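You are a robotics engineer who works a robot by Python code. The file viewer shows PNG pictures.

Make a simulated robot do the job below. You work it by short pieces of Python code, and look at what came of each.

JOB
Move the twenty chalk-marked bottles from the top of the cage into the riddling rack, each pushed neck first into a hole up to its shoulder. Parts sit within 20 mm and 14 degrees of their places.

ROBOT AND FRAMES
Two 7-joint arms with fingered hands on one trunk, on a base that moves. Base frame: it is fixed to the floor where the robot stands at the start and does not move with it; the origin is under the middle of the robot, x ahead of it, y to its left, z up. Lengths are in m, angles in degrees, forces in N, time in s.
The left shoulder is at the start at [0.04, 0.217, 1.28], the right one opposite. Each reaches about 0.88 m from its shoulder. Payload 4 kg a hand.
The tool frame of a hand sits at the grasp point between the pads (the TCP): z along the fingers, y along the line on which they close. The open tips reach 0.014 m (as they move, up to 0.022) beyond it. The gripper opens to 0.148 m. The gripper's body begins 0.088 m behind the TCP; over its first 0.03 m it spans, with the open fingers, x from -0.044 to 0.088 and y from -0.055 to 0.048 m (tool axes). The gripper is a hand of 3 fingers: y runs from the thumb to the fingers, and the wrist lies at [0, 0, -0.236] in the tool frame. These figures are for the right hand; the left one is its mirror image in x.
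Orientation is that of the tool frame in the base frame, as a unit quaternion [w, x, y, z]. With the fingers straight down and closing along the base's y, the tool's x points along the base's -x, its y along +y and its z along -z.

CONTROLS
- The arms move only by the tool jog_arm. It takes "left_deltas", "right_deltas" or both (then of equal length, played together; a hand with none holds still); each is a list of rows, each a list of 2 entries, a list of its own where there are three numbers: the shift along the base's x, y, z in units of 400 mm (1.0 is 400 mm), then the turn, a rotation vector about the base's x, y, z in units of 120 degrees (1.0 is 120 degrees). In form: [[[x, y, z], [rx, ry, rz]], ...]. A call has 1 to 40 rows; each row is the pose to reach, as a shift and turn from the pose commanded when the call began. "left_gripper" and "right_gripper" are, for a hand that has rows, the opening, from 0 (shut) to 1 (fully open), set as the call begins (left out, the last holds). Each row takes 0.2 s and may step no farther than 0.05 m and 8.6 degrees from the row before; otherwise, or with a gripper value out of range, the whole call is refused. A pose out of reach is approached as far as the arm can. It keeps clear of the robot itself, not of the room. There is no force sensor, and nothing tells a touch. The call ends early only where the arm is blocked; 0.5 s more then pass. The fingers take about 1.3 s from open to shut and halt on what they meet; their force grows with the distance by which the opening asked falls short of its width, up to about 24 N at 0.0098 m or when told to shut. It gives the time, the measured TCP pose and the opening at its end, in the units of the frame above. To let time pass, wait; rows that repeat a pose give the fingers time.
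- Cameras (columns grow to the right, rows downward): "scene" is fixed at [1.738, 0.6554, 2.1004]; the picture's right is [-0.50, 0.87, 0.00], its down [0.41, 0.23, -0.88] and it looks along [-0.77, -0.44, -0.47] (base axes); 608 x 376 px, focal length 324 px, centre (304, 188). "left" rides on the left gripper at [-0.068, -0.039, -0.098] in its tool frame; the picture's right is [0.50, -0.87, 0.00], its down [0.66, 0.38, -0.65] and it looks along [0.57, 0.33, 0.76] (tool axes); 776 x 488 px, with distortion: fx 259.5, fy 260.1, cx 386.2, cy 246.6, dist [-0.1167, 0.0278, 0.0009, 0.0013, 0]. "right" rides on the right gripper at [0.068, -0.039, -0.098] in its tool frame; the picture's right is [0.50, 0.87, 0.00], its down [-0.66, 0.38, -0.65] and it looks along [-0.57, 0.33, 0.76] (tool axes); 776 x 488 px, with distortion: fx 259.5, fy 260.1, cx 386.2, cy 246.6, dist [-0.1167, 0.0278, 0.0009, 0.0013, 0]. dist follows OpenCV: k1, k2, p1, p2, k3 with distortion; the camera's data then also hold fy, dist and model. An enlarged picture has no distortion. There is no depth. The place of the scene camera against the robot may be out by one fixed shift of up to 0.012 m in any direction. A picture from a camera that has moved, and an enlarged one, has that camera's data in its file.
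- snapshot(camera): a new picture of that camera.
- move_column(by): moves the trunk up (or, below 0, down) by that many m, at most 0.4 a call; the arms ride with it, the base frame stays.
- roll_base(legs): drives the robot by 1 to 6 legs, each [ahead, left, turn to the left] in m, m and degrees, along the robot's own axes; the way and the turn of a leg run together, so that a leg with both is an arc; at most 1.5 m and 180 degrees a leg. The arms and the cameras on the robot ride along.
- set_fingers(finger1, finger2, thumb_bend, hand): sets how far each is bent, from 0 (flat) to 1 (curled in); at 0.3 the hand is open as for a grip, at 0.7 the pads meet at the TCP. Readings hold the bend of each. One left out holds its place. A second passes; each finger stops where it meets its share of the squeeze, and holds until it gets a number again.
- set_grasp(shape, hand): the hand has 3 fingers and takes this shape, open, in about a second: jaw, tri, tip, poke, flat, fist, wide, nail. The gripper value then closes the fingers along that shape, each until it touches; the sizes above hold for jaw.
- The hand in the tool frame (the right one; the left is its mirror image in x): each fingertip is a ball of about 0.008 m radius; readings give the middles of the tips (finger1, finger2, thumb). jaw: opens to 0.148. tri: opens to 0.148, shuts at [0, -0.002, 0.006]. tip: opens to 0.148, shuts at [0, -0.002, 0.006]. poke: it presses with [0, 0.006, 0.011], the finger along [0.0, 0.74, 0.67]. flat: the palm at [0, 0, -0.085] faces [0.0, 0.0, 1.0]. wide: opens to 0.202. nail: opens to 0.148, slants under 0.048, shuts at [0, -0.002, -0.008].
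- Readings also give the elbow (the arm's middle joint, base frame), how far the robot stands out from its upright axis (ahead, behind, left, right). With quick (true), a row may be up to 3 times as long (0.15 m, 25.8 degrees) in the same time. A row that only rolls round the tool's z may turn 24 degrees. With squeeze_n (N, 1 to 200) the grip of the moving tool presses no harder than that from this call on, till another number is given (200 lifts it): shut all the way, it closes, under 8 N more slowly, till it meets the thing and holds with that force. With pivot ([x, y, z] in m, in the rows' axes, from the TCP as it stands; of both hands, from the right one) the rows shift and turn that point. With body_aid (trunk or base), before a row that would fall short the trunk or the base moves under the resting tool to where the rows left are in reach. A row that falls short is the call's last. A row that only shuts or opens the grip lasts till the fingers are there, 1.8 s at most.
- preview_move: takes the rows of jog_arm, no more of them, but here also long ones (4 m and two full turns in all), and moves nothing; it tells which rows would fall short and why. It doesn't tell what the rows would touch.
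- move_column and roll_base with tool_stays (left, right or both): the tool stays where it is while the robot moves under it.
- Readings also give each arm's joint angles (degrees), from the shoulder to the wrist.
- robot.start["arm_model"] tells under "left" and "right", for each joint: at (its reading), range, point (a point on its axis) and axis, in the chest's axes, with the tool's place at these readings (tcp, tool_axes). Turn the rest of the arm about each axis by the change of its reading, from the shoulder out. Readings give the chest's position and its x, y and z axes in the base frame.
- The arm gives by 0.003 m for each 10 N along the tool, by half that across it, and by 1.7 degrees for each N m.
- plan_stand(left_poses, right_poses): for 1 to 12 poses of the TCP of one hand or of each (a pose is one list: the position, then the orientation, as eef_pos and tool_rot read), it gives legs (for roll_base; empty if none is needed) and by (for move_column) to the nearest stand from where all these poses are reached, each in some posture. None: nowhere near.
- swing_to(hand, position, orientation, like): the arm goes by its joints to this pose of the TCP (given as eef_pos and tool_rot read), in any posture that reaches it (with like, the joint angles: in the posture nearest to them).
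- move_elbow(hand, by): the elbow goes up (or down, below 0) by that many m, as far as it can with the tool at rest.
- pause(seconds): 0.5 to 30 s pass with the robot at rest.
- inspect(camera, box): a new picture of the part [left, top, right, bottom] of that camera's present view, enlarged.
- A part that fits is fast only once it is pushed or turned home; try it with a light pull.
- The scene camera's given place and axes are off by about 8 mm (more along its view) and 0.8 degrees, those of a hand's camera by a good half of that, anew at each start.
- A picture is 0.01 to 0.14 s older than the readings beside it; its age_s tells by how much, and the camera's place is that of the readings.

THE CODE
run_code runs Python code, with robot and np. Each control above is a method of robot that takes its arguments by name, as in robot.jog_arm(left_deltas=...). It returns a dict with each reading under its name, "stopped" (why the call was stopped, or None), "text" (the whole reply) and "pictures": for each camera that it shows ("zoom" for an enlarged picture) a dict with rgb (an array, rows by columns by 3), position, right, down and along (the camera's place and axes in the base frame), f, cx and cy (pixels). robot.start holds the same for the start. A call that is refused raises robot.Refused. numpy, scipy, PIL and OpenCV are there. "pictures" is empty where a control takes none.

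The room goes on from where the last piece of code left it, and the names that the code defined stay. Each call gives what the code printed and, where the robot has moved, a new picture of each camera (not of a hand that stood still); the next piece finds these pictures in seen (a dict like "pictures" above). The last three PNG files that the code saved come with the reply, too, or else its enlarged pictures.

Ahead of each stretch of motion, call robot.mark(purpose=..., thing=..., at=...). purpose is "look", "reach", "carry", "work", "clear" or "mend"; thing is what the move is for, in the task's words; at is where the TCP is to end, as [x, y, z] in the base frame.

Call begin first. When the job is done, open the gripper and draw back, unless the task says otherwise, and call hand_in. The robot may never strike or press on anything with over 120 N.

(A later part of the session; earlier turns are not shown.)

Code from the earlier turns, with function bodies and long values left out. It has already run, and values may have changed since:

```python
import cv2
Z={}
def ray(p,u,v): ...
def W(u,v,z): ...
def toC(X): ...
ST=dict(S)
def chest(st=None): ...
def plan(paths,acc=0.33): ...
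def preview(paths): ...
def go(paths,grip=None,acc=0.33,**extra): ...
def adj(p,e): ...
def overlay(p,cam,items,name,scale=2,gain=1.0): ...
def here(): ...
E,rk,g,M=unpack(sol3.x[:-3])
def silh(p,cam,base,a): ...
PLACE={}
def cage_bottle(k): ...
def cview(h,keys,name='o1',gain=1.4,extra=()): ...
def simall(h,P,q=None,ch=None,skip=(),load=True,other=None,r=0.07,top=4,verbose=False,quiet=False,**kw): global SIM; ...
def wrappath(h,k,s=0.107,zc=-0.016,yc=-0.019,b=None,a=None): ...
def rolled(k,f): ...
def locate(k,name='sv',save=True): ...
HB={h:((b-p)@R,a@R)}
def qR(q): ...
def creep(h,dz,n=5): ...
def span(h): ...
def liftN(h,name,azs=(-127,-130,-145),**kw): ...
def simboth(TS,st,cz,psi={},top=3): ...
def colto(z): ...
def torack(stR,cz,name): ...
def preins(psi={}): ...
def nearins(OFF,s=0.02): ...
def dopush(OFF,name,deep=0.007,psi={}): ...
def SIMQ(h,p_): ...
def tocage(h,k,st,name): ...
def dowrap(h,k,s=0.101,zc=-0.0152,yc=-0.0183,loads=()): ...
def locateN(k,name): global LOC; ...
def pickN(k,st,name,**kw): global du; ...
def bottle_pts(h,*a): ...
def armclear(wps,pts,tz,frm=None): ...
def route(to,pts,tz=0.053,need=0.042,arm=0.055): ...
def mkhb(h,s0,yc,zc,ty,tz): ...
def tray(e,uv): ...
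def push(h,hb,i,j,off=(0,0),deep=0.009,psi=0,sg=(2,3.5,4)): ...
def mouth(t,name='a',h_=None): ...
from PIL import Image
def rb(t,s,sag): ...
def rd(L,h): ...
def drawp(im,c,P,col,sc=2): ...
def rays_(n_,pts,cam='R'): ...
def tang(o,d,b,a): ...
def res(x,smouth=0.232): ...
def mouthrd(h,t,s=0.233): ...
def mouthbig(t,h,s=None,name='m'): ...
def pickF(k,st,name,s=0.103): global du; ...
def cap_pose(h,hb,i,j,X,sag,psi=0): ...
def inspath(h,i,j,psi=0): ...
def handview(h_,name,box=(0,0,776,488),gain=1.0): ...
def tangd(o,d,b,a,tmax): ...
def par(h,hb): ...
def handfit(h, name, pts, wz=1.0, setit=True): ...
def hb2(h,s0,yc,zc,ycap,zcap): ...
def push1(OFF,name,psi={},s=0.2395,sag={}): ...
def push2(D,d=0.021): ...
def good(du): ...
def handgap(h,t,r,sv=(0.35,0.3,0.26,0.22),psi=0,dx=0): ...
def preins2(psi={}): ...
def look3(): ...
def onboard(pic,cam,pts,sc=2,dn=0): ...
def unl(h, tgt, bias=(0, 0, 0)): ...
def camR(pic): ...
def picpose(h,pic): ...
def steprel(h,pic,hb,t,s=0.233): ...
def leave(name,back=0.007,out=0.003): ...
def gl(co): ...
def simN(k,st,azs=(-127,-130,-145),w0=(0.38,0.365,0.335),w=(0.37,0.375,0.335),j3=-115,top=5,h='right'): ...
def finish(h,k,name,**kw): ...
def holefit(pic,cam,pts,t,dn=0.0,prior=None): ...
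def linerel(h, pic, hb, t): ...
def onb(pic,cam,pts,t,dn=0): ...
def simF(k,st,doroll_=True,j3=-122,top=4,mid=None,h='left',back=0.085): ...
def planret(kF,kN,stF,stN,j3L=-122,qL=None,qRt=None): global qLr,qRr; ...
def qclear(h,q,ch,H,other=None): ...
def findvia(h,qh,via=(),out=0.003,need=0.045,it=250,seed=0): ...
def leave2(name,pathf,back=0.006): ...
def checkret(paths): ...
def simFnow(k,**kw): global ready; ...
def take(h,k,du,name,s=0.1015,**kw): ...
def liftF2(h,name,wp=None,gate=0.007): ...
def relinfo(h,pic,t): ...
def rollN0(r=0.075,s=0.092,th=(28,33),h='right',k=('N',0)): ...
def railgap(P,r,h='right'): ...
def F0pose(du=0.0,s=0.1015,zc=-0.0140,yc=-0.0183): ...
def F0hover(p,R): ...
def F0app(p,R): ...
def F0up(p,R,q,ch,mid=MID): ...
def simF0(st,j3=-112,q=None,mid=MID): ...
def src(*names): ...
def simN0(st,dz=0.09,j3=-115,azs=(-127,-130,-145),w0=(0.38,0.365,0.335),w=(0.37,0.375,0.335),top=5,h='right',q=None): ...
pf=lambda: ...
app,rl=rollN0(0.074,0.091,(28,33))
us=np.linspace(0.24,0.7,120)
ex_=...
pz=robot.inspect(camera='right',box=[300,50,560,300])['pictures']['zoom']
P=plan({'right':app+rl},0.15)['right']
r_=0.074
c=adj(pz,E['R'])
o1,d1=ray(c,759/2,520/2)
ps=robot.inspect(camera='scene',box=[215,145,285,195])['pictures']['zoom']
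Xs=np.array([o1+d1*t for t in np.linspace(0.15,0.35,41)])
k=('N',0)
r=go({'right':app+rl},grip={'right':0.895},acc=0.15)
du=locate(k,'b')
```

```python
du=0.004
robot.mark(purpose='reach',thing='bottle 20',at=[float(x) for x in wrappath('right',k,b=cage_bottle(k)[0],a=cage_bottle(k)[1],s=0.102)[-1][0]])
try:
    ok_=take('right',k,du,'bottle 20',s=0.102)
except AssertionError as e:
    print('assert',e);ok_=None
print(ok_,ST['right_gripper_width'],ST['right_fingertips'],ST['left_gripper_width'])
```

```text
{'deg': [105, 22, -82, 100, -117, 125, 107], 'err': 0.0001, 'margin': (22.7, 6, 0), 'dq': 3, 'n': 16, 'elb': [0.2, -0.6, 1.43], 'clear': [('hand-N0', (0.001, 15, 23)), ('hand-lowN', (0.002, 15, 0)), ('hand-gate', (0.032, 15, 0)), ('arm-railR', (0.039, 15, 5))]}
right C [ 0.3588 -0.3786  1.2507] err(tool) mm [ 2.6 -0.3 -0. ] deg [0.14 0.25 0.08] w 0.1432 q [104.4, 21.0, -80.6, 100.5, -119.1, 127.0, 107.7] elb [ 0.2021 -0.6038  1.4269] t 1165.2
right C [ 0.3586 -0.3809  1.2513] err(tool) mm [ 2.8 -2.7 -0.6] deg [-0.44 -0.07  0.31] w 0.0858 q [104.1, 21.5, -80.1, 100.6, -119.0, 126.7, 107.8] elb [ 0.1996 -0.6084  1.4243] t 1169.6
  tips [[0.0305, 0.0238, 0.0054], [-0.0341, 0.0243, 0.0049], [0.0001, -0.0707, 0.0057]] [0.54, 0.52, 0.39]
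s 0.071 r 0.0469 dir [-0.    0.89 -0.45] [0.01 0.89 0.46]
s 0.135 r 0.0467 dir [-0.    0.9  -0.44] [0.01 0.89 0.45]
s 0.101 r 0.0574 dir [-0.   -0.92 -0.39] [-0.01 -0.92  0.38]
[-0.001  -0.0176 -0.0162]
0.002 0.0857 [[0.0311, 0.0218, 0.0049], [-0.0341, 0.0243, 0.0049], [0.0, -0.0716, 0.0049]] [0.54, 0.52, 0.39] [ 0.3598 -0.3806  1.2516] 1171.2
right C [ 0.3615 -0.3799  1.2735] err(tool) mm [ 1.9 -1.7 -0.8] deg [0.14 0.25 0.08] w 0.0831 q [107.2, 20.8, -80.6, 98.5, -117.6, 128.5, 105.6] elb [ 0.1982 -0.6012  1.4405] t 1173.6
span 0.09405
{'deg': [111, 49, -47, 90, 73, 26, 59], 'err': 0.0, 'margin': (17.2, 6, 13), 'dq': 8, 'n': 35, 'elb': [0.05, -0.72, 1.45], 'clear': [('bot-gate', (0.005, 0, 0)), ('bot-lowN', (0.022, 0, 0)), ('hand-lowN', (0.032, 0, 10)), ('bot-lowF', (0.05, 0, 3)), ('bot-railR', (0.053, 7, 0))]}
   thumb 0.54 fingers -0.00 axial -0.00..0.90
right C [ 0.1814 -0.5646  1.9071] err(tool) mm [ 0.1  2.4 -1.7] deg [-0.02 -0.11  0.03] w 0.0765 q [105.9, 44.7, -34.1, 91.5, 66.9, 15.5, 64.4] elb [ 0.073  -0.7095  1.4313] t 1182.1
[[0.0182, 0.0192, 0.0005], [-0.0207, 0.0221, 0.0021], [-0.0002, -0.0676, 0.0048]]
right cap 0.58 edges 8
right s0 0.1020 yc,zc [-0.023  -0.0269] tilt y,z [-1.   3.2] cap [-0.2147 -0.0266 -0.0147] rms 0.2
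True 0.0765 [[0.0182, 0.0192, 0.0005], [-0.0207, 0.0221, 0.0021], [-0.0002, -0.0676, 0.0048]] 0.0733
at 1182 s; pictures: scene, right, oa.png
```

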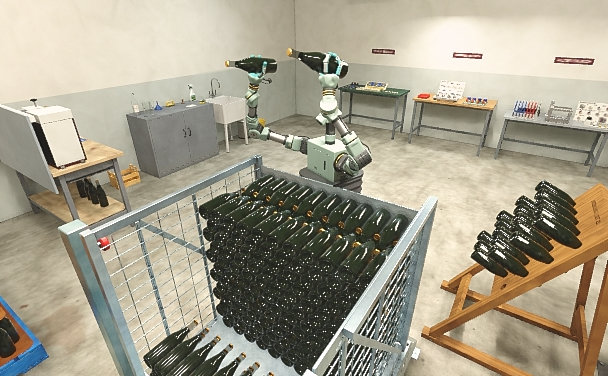

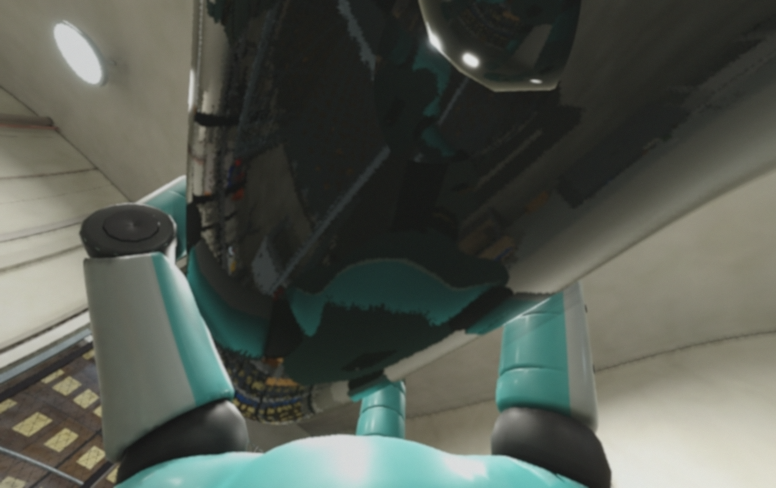

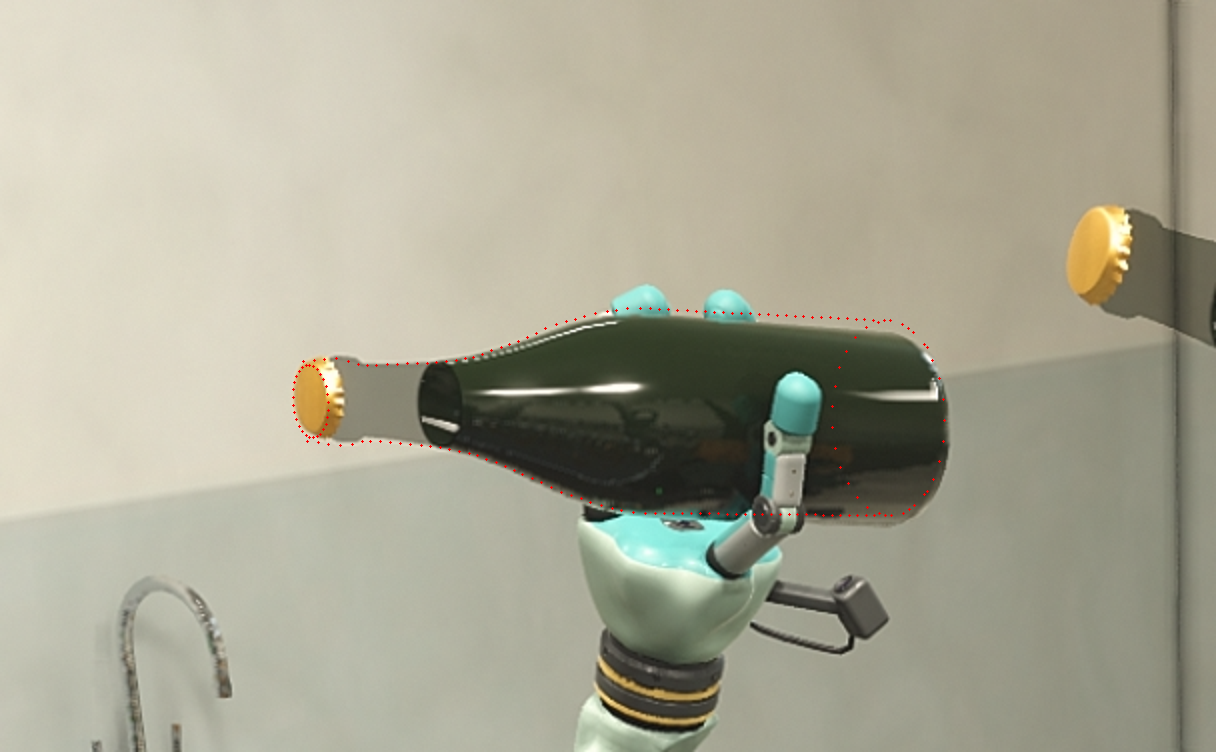

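```python
TS={'left':(0,0),'right':(0,4)}
HBs={h_:HB[h_] for h_ in HB}
HB['left']=hb2('left',0.102,-0.017,-0.029,-0.015,-0.012);HB['right']=hb2('right',0.102,-0.016,-0.029,-0.018,-0.022)
for st in[(-0.5,0.21,90),(-0.5,0.19,90),(-0.5,0.23,90)]:
    simboth(TS,st,0.836)
```

```text
(-0.5, 0.21, 90) 0.836 left err 0.0001 m (20.4, 4, 4) seat [54, 28, -85, 54, 49, 110, 29] [('hand-r01', 0.013), ('hand-board', 0.035), ('arm-board', 0.05)] [(0.038, 'bot-r01'), (0.047, 'bot-r10')]
(-0.5, 0.21, 90) 0.836 right err 0.0001 m (24.4, 4, 4) seat [38, 16, -30, 50, 11, 85, 53] [('hand-r03', 0.012), ('hand-board', 0.035), ('arm-board', 0.041)] [(0.046, 'bot-r14'), (0.047, 'bot-r03')]
(-0.5, 0.19, 90) 0.836 left err 0.0001 m (23.1, 4, 4) seat [56, 24, -85, 45, 50, 109, 35] [('hand-r01', 0.013), ('hand-board', 0.035), ('arm-board', 0.05)] [(0.038, 'bot-r01'), (0.047, 'bot-r10')]
(-0.5, 0.19, 90) 0.836 right err 0.0001 m (27.3, 4, 4) seat [43, 14, -33, 39, 10, 91, 54] [('hand-r03', 0.012), ('hand-board', 0.035), ('arm-board', 0.041)] [(0.046, 'bot-r14'), (0.047, 'bot-r03')]
(-0.5, 0.23, 90) 0.836 left err 0.0001 m (17.7, 4, 4) seat [53, 31, -85, 62, 49, 111, 24] [('hand-r01', 0.013), ('hand-board', 0.035), ('arm-board', 0.05)] [(0.038, 'bot-r01'), (0.046, 'bot-r10')]
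(-0.5, 0.23, 90) 0.836 right err 0.0 m (21.5, 4, 4) seat [33, 17, -28, 58, 12, 81, 53] [('hand-r03', 0.012), ('hand-board', 0.035), ('arm-board', 0.041)] [(0.046, 'bot-r14'), (0.047, 'bot-r03')]
at 1182 s; pictures: none, as the robot has not moved
```

```python
stR=(-0.5,0.21,90)
HBx={h_:HB[h_] for h_ in HB}
r=torack(stR,0.836,'bottles 19 and 20')
print(here(),chest()[0],np.round(ST['left_joint angles']),np.round(ST['right_joint angles']))
print(ST['left_fingertips'],ST['right_fingertips'])
```

```text
[[-0.4, 0.12, 13.31], [-0.5, 0.21, 90.0]]
base path [('column-gate', (0.055, 0)), ('outR', (0.079, 0)), ('gate', (0.105, 0)), ('railR', (0.114, 2)), ('railL', (0.147, 4))]
base (array([-0.5092,  0.2168]), np.float64(88.89761653050849)) [-0.4944, 0.2476, 85.1] out [0.42, 0.276, 0.543, 0.543] t 1188.5
trunk [-0.105, 0.401] t 1194.3
trunk [-0.008, 0.498] t 1196.1
(np.float64(-0.5104180172125704), np.float64(0.21428914130514531), np.float64(88.89745649770452))
right cap 0.18 edges 15
right s0 0.1023 yc,zc [-0.0161 -0.0308] tilt y,z [-1.5  3.3] cap [-0.2143 -0.0218 -0.0184] rms 1.0
left cap 0.32 edges 13
left s0 0.1017 yc,zc [-0.0216 -0.032 ] tilt y,z [0.2 4.1] cap [ 0.2148 -0.0209 -0.0167] rms 0.9
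(np.float64(-0.5104180172125704), np.float64(0.21428914130514531), np.float64(88.89745649770452)) [-0.4945  0.2513  0.838 ] [131.  48. -66.  88.  80.  40.  48.] [106.  45. -35.  91.  68.  16.  64.]
[[-0.009, 0.0187, -0.0005], [0.0094, 0.022, -0.0022], [-0.0003, -0.0635, 0.0036]] [[0.0149, 0.0201, -0.0004], [-0.0207, 0.0221, 0.0021], [0.0002, -0.0664, 0.0046]]
at 1196 s; pictures: scene, right, left, oa.png, ob.png
```

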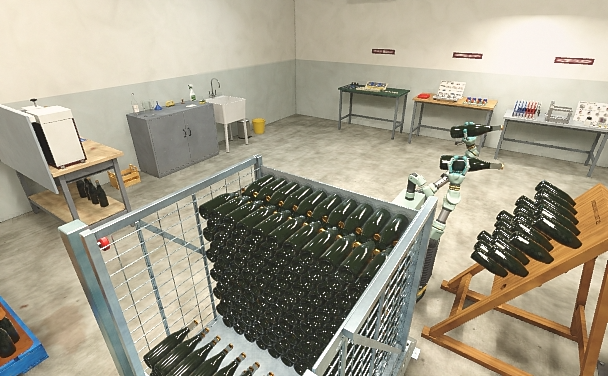

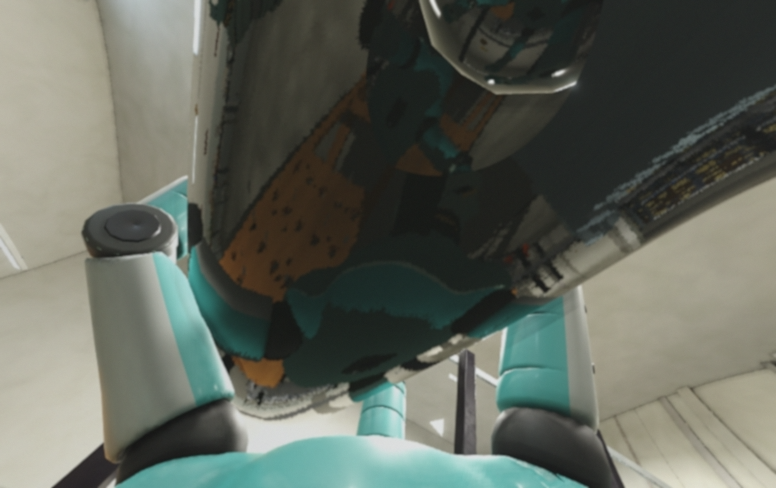

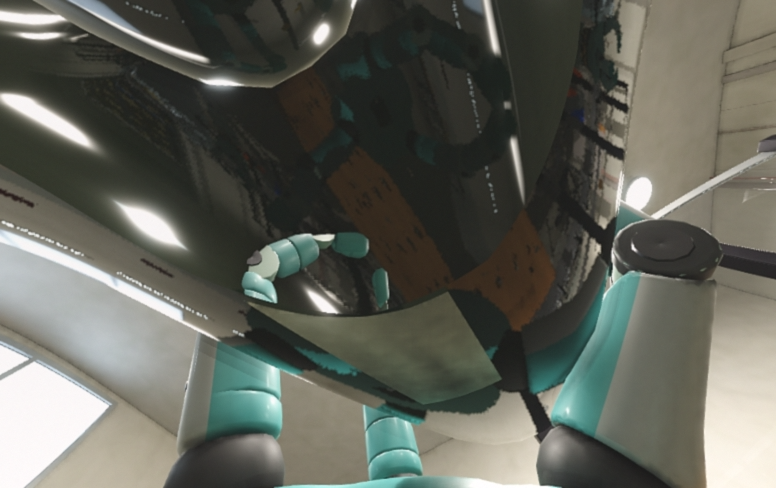

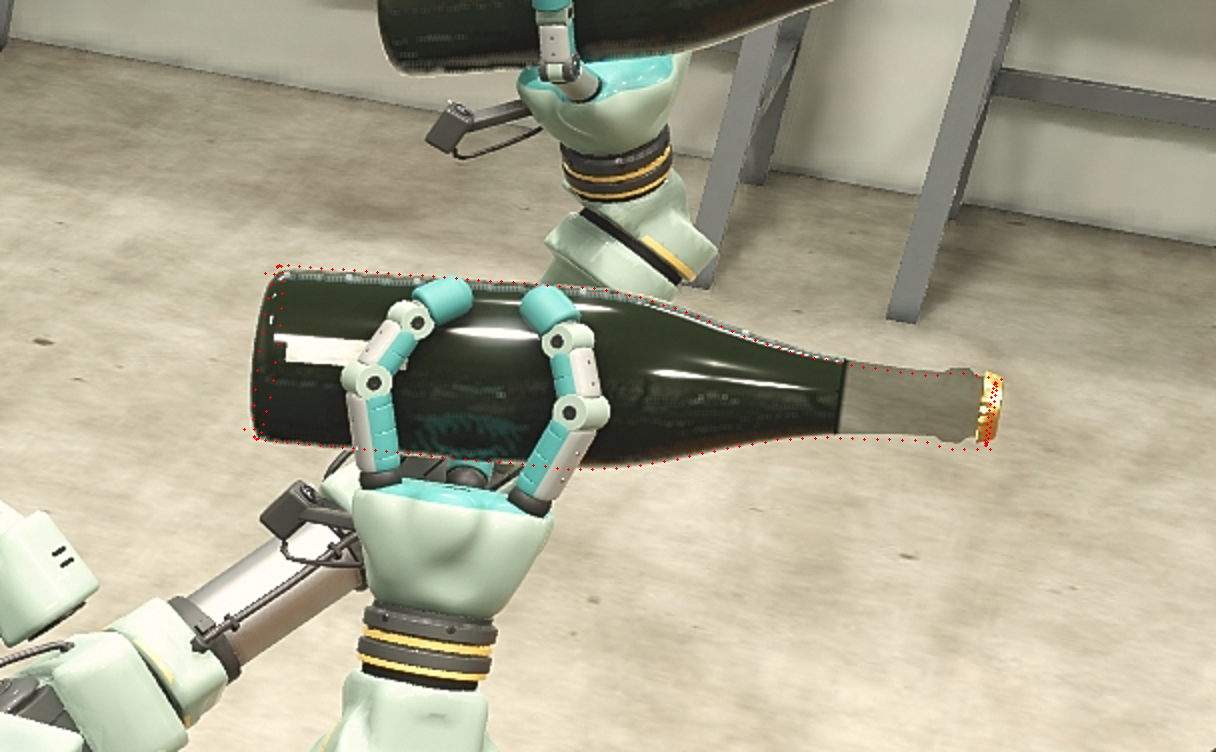

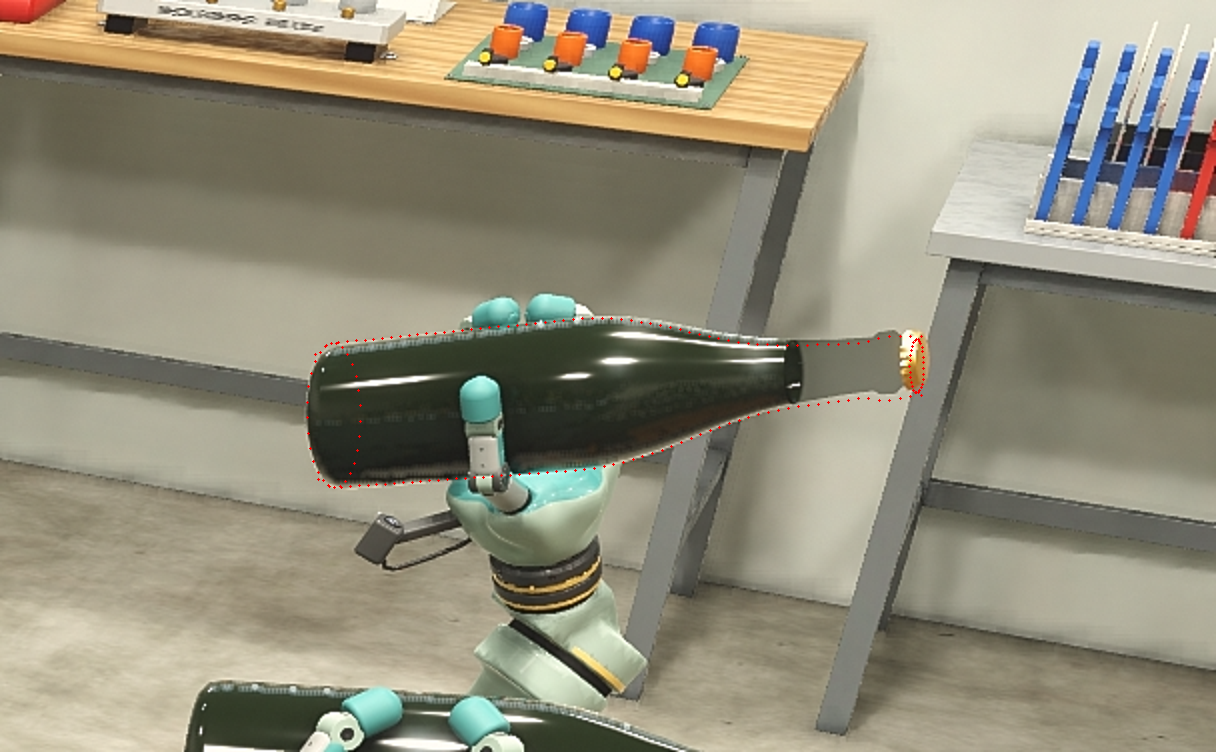

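```python
HB['left']=hb2('left',0.102,-0.018,-0.031,-0.016,-0.011);HB['right']=hb2('right',0.102,-0.016,-0.031,-0.019,-0.018)
paths={h_:inspath(h_,*t,0) for h_,t in TS.items()};P=plan(paths,0.25)
for h_ in P:
    simall(h_,P[h_],load=True,r=0.055,cage=(),top=5)
    print(np.degrees(SIM['Q'])[::4].round().astype(int))
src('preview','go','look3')
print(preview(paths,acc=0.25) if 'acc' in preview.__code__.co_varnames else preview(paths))
```

```text
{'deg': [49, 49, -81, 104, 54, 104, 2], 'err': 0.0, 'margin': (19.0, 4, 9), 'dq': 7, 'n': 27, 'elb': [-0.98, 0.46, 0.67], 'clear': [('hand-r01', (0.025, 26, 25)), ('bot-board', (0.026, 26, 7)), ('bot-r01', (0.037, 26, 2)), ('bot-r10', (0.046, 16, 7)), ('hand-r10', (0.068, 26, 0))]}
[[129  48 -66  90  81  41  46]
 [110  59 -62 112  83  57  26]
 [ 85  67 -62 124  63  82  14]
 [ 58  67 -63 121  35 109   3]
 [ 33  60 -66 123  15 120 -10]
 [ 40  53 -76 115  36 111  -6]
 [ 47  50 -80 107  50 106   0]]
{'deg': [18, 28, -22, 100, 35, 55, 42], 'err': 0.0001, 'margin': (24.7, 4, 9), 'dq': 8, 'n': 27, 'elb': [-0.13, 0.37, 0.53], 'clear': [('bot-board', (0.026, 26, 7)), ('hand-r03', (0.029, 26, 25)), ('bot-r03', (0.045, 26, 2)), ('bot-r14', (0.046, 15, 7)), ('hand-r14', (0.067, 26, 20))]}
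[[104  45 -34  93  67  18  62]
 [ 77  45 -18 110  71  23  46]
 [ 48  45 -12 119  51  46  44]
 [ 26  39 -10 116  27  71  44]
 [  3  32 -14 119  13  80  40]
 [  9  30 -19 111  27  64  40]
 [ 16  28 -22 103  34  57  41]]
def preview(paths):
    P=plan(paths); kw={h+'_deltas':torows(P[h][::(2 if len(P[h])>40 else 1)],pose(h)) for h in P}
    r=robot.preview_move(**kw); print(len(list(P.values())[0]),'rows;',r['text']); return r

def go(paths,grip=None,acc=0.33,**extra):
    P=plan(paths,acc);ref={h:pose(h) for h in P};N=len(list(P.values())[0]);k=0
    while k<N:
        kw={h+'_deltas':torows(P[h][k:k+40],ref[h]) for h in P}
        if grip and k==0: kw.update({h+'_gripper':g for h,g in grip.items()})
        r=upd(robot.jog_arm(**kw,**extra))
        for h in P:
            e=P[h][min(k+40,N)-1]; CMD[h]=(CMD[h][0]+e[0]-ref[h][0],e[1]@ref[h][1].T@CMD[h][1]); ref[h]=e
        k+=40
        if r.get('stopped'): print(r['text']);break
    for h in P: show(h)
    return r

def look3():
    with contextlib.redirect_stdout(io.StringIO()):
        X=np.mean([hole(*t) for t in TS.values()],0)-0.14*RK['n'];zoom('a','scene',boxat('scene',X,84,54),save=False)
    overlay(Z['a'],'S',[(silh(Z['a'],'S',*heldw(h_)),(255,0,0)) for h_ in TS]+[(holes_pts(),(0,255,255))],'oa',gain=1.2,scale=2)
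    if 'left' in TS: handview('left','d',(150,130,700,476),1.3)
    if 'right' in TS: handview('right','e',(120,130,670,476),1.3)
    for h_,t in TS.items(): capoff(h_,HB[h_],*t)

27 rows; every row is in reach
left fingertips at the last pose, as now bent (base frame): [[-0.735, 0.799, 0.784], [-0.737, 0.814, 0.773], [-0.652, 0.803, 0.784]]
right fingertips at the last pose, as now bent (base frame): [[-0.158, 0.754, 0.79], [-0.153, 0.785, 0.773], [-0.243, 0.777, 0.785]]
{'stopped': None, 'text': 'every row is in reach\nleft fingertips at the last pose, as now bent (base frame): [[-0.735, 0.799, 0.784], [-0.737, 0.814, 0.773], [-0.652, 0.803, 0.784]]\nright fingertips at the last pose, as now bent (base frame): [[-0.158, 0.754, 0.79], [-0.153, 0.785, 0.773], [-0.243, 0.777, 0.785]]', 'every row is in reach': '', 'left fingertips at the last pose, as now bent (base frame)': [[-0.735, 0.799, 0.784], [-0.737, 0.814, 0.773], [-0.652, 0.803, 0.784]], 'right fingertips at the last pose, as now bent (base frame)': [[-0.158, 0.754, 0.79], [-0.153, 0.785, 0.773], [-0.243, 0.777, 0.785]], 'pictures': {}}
at 1196 s; pictures: scene
```

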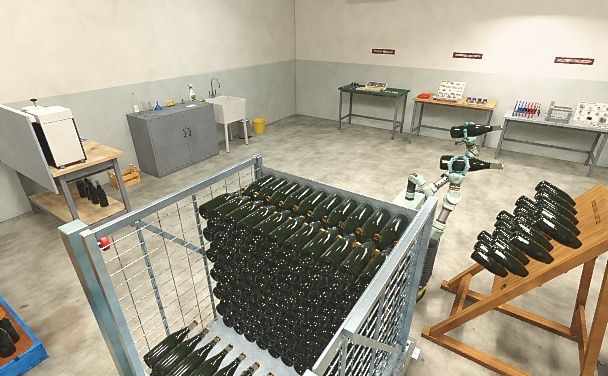

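```python
robot.mark(purpose='carry',thing='bottles 19 and 20',at=[float(x) for x in inspath('left',0,0)[-1][0]])
preins2()
print(ST['left_fingertips'],ST['right_fingertips'],ST['chest position'])
```

```text
{'deg': [49, 49, -81, 104, 54, 104, 2], 'err': 0.0, 'margin': (19.0, 4, 9), 'dq': 7, 'n': 27, 'elb': [-0.98, 0.46, 0.67], 'clear': [('hand-r01', (0.025, 26, 25)), ('bot-board', (0.026, 26, 7)), ('bot-r01', (0.037, 26, 2))]}
{'deg': [18, 28, -22, 100, 35, 55, 42], 'err': 0.0001, 'margin': (24.7, 4, 9), 'dq': 8, 'n': 27, 'elb': [-0.13, 0.37, 0.53], 'clear': [('bot-board', (0.026, 26, 7)), ('hand-r03', (0.029, 26, 25)), ('bot-r03', (0.045, 26, 2))]}
left C [-0.7693  0.7547  0.7803] err(tool) mm [ 0.4  2.5 -0.1] deg [0.16 0.01 0.07] w 0.0727 q [48.6, 49.6, -80.0, 105.0, 53.6, 103.2, 2.5] elb [-0.9813  0.4585  0.6704] t 1203.4
right C [-0.2276  0.7543  0.7815] err(tool) mm [-1.   0.6  0.1] deg [-0.19 -0.35 -0.23] w 0.0759 q [16.7, 26.4, -19.7, 101.4, 34.4, 52.1, 43.6] elb [-0.1397  0.369   0.5297] t 1203.4
cap vs hole mm (right, up, in) [ -0.8   0.5 -31.5] axis deg [-0.1  2. ]
cap vs hole mm (right, up, in) [  7.9   0.2 -31. ] axis deg [0.2 1.7]
[[-0.0095, 0.0186, -0.0013], [0.0085, 0.0218, -0.0022], [-0.0003, -0.0635, 0.0036]] [[0.0139, 0.0206, 0.0], [-0.0205, 0.0226, 0.0018], [-0.0001, -0.0655, 0.0046]] [-0.4948, 0.2528, 0.8366]
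at 1203 s; pictures: scene, right, left, oa.png, od.png, oe.png
```

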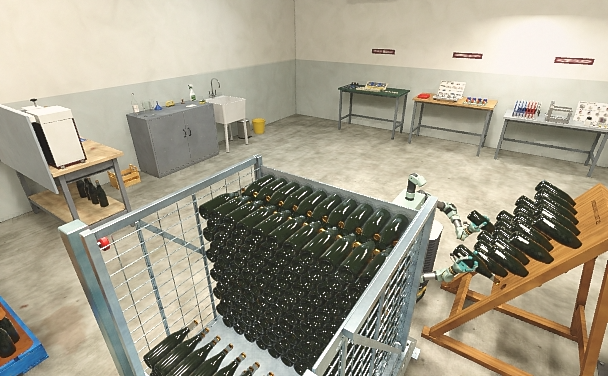

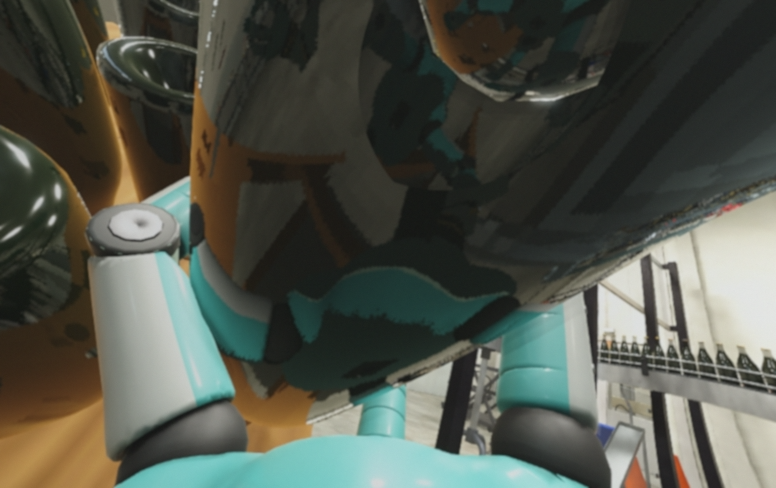

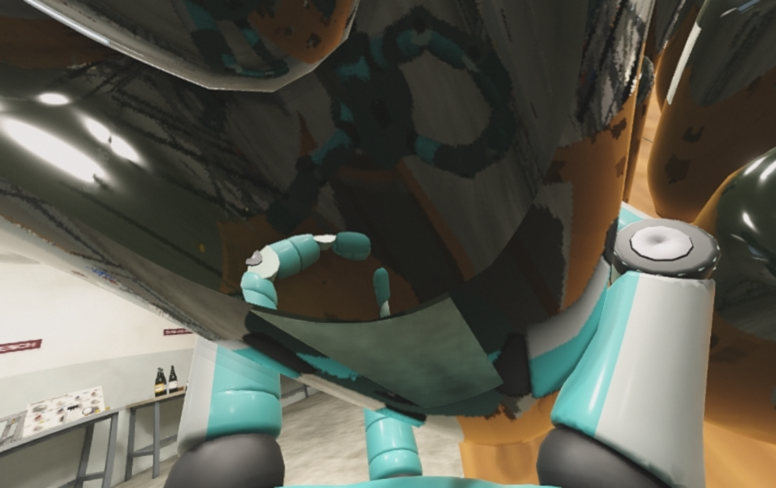

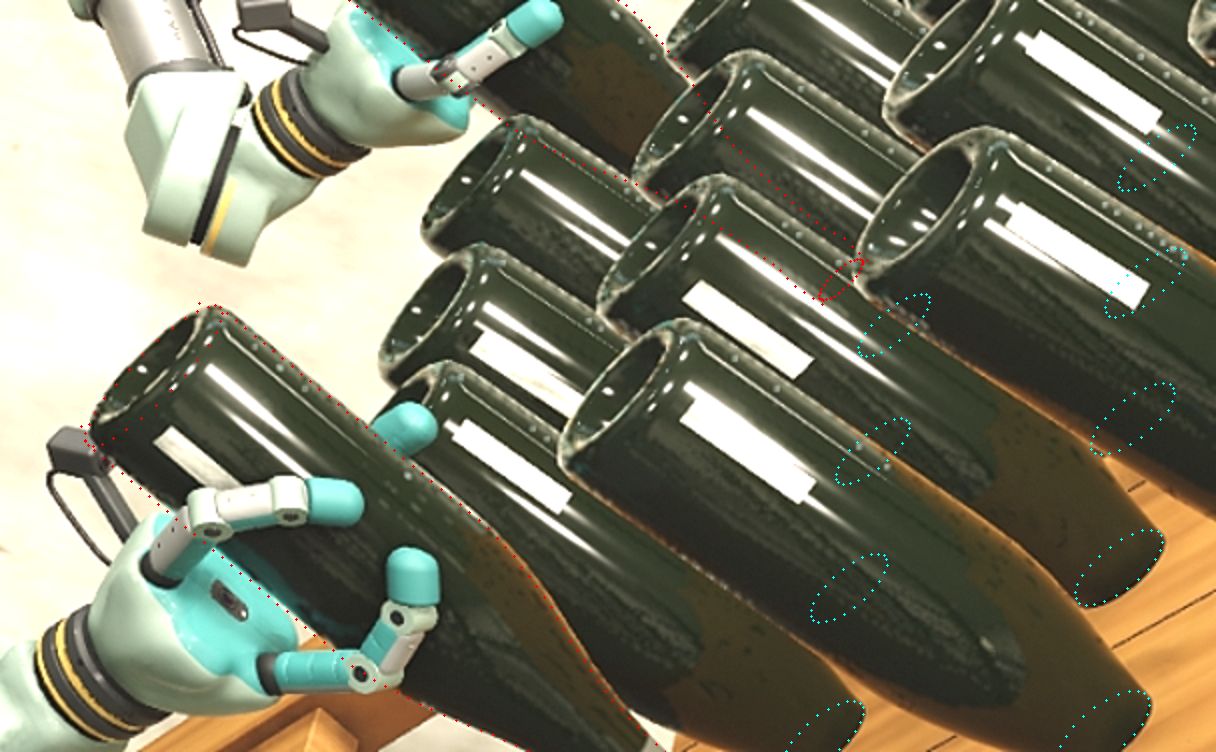

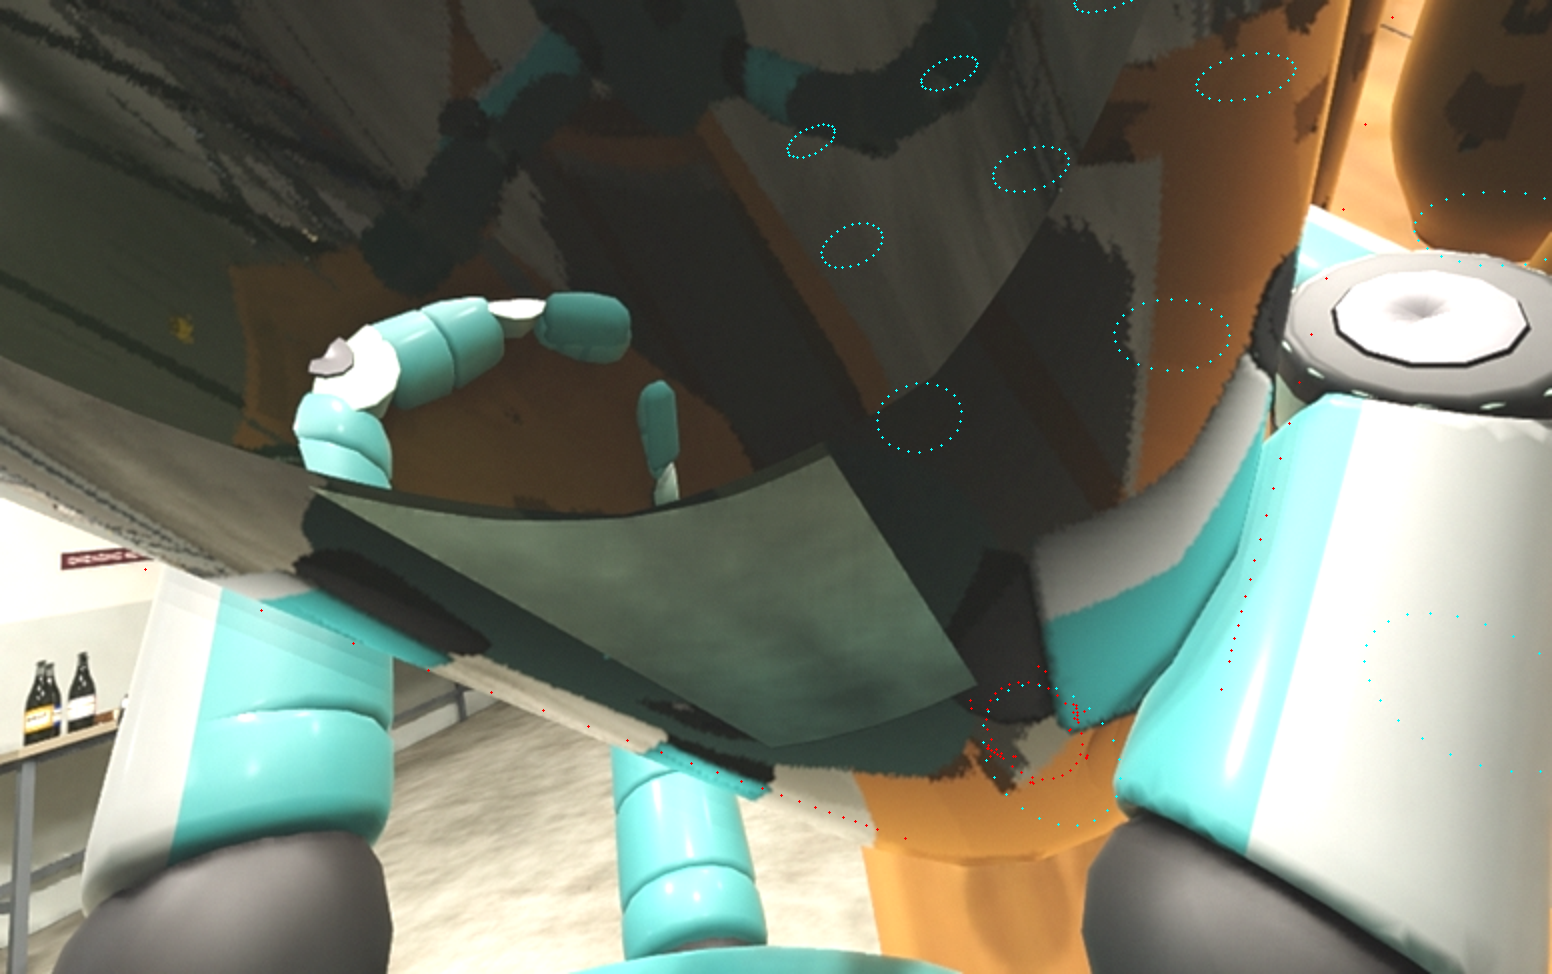

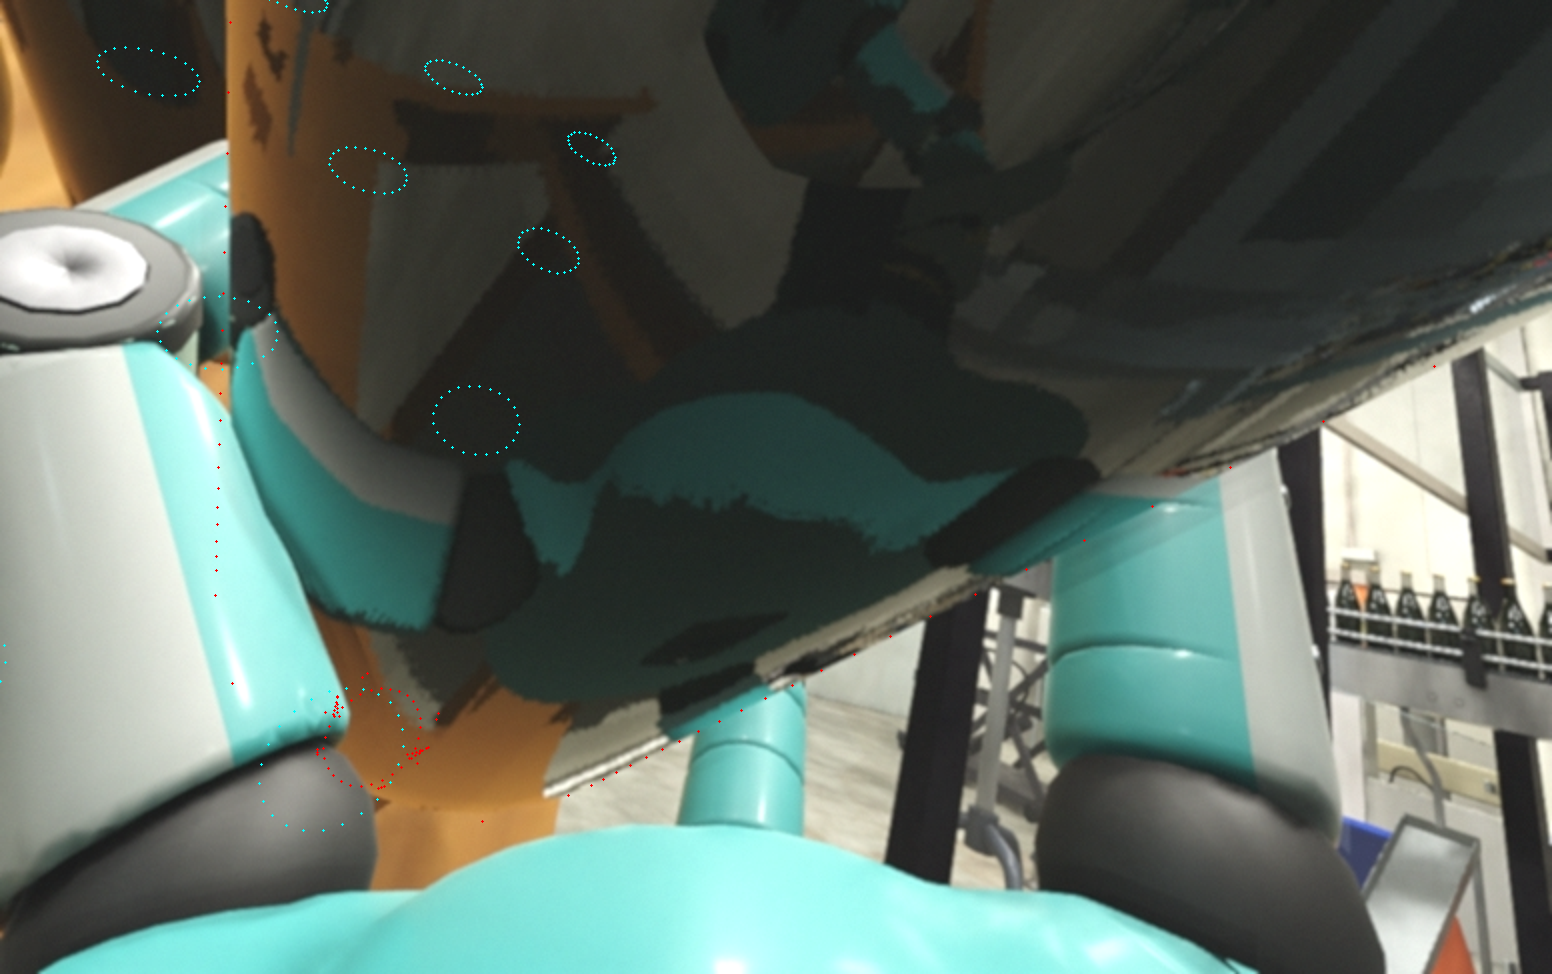

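```python
def crop(name,box,out,k=3,gain=1.3,gamma=0.8):
    im=Z[name]['rgb'].astype(float);x0,y0,x1,y1=[int(v/2) for v in box]
    sub=cv2.resize(im[y0:y1,x0:x1],None,fx=2*k,fy=2*k,interpolation=cv2.INTER_CUBIC);sub=np.clip(255*(np.clip(sub,0,255)/255)**gamma*gain,0,255).astype(np.uint8).copy()
    for x in range((2*x0//50+1)*50,2*x1,50):
        cv2.line(sub,((x-2*x0)*k,0),((x-2*x0)*k,10),(255,0,0),1);cv2.putText(sub,str(x),((x-2*x0)*k+2,22),0,0.45,(255,0,0),1)
    for y in range((2*y0//50+1)*50,2*y1,50):
        cv2.line(sub,(0,(y-2*y0)*k),(10,(y-2*y0)*k),(255,0,0),1);cv2.putText(sub,str(y),(12,(y-2*y0)*k+4),0,0.45,(255,0,0),1)
    Image.fromarray(sub).save(out+'.png')
crop('d',(700,650,1200,950),'c1',gain=0.95,gamma=1.0)
crop('d',(1150,0,1450,500),'c2',k=2,gain=1.1)
crop('d',(0,450,700,800),'c3',k=2,gain=0.95,gamma=1.0)
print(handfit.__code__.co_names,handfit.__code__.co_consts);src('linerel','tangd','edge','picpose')
```

```text
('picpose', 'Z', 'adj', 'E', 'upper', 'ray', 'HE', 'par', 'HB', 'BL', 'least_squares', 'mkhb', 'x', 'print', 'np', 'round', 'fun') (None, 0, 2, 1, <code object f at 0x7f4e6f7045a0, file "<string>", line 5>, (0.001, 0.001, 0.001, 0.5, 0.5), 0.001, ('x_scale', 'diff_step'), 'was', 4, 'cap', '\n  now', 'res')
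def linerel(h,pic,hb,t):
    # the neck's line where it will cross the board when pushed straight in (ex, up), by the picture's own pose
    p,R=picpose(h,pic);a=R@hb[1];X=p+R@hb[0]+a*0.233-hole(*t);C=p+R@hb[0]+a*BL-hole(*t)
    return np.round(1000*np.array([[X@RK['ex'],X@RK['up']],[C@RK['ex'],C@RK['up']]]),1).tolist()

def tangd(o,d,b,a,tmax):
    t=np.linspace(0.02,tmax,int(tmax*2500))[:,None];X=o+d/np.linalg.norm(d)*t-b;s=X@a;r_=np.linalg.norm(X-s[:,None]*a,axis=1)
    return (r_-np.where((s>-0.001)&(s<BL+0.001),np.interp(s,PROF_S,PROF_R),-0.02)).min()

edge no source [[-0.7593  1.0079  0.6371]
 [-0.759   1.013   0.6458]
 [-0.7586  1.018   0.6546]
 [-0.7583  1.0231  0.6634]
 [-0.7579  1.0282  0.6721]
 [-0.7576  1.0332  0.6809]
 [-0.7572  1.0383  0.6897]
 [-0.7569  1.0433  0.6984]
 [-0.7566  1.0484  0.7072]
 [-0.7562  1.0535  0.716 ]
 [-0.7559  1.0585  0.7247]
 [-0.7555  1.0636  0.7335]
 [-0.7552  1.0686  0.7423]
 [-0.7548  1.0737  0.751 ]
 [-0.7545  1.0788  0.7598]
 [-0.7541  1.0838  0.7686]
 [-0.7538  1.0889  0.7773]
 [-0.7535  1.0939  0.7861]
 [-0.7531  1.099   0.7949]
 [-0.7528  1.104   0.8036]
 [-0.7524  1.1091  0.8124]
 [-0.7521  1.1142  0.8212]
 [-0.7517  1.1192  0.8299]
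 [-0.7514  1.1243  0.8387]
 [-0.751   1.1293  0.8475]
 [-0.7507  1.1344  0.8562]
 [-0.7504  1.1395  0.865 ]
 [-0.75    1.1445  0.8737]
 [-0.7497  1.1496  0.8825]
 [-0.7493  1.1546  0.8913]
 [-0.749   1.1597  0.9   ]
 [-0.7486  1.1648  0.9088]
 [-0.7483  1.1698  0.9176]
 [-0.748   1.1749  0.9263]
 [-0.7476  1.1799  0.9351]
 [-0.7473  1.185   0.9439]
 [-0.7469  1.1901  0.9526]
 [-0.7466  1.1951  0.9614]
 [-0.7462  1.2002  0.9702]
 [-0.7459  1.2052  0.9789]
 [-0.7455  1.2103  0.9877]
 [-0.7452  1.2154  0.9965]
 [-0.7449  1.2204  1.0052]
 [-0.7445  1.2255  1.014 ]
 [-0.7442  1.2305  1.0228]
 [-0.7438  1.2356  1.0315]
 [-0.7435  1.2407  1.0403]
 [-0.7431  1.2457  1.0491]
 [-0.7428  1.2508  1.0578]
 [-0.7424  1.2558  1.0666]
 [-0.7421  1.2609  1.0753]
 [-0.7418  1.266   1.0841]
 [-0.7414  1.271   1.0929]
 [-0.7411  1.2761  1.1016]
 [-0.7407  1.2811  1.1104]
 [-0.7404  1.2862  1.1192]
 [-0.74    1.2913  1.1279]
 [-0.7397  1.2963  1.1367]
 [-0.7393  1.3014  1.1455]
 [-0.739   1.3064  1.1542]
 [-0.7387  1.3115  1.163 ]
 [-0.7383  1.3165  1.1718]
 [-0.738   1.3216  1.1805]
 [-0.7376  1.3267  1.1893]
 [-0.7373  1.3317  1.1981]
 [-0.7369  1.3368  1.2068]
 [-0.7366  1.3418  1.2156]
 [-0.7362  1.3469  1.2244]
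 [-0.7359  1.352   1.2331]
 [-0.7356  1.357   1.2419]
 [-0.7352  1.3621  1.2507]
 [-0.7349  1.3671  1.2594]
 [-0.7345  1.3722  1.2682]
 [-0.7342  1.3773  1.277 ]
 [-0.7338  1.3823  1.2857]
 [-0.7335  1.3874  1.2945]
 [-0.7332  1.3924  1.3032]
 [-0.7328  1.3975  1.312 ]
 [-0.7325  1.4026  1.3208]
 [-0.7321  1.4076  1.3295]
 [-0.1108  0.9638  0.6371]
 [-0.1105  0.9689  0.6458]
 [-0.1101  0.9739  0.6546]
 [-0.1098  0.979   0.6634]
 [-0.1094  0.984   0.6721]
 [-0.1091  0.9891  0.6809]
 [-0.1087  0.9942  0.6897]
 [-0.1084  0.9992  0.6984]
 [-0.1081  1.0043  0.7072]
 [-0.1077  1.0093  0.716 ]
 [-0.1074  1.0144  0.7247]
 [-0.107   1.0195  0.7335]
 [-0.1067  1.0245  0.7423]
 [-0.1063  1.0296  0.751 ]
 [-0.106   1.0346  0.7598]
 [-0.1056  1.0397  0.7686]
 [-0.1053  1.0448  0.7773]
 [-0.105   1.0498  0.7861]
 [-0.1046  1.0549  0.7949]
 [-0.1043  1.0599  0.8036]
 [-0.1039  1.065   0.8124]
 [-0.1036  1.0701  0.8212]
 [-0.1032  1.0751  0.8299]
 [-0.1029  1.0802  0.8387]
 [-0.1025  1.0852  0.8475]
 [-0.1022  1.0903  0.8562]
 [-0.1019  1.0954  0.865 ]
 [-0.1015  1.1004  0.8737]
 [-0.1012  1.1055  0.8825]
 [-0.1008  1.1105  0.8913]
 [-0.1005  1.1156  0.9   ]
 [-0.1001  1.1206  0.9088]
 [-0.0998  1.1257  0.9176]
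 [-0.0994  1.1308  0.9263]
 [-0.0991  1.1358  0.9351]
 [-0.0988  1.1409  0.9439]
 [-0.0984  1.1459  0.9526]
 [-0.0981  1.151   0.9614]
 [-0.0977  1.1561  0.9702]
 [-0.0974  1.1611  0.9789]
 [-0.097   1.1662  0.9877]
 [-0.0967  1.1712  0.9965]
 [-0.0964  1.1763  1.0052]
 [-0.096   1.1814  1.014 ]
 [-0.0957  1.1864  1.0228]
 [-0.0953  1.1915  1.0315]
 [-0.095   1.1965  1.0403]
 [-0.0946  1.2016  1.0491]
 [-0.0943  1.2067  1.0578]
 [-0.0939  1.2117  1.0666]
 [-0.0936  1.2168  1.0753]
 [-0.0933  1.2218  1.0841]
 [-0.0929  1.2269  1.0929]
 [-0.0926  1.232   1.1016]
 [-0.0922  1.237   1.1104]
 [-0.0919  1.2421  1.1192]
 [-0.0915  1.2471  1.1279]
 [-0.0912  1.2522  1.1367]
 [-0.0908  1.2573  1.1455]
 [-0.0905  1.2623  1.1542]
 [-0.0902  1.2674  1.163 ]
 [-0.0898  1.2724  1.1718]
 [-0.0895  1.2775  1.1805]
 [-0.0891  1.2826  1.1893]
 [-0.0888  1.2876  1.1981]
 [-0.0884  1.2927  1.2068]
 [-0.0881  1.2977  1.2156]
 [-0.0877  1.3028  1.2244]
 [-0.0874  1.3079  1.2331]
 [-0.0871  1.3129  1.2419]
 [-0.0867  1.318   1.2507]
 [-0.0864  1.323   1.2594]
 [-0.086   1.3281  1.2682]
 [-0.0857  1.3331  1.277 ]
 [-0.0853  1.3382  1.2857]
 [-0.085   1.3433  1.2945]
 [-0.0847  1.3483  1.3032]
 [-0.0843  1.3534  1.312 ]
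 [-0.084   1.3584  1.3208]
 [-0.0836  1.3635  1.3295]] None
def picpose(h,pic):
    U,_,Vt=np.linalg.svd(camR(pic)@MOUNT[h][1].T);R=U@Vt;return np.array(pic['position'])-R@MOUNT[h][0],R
at 1203 s; pictures: c1.png, c2.png, c3.png
```

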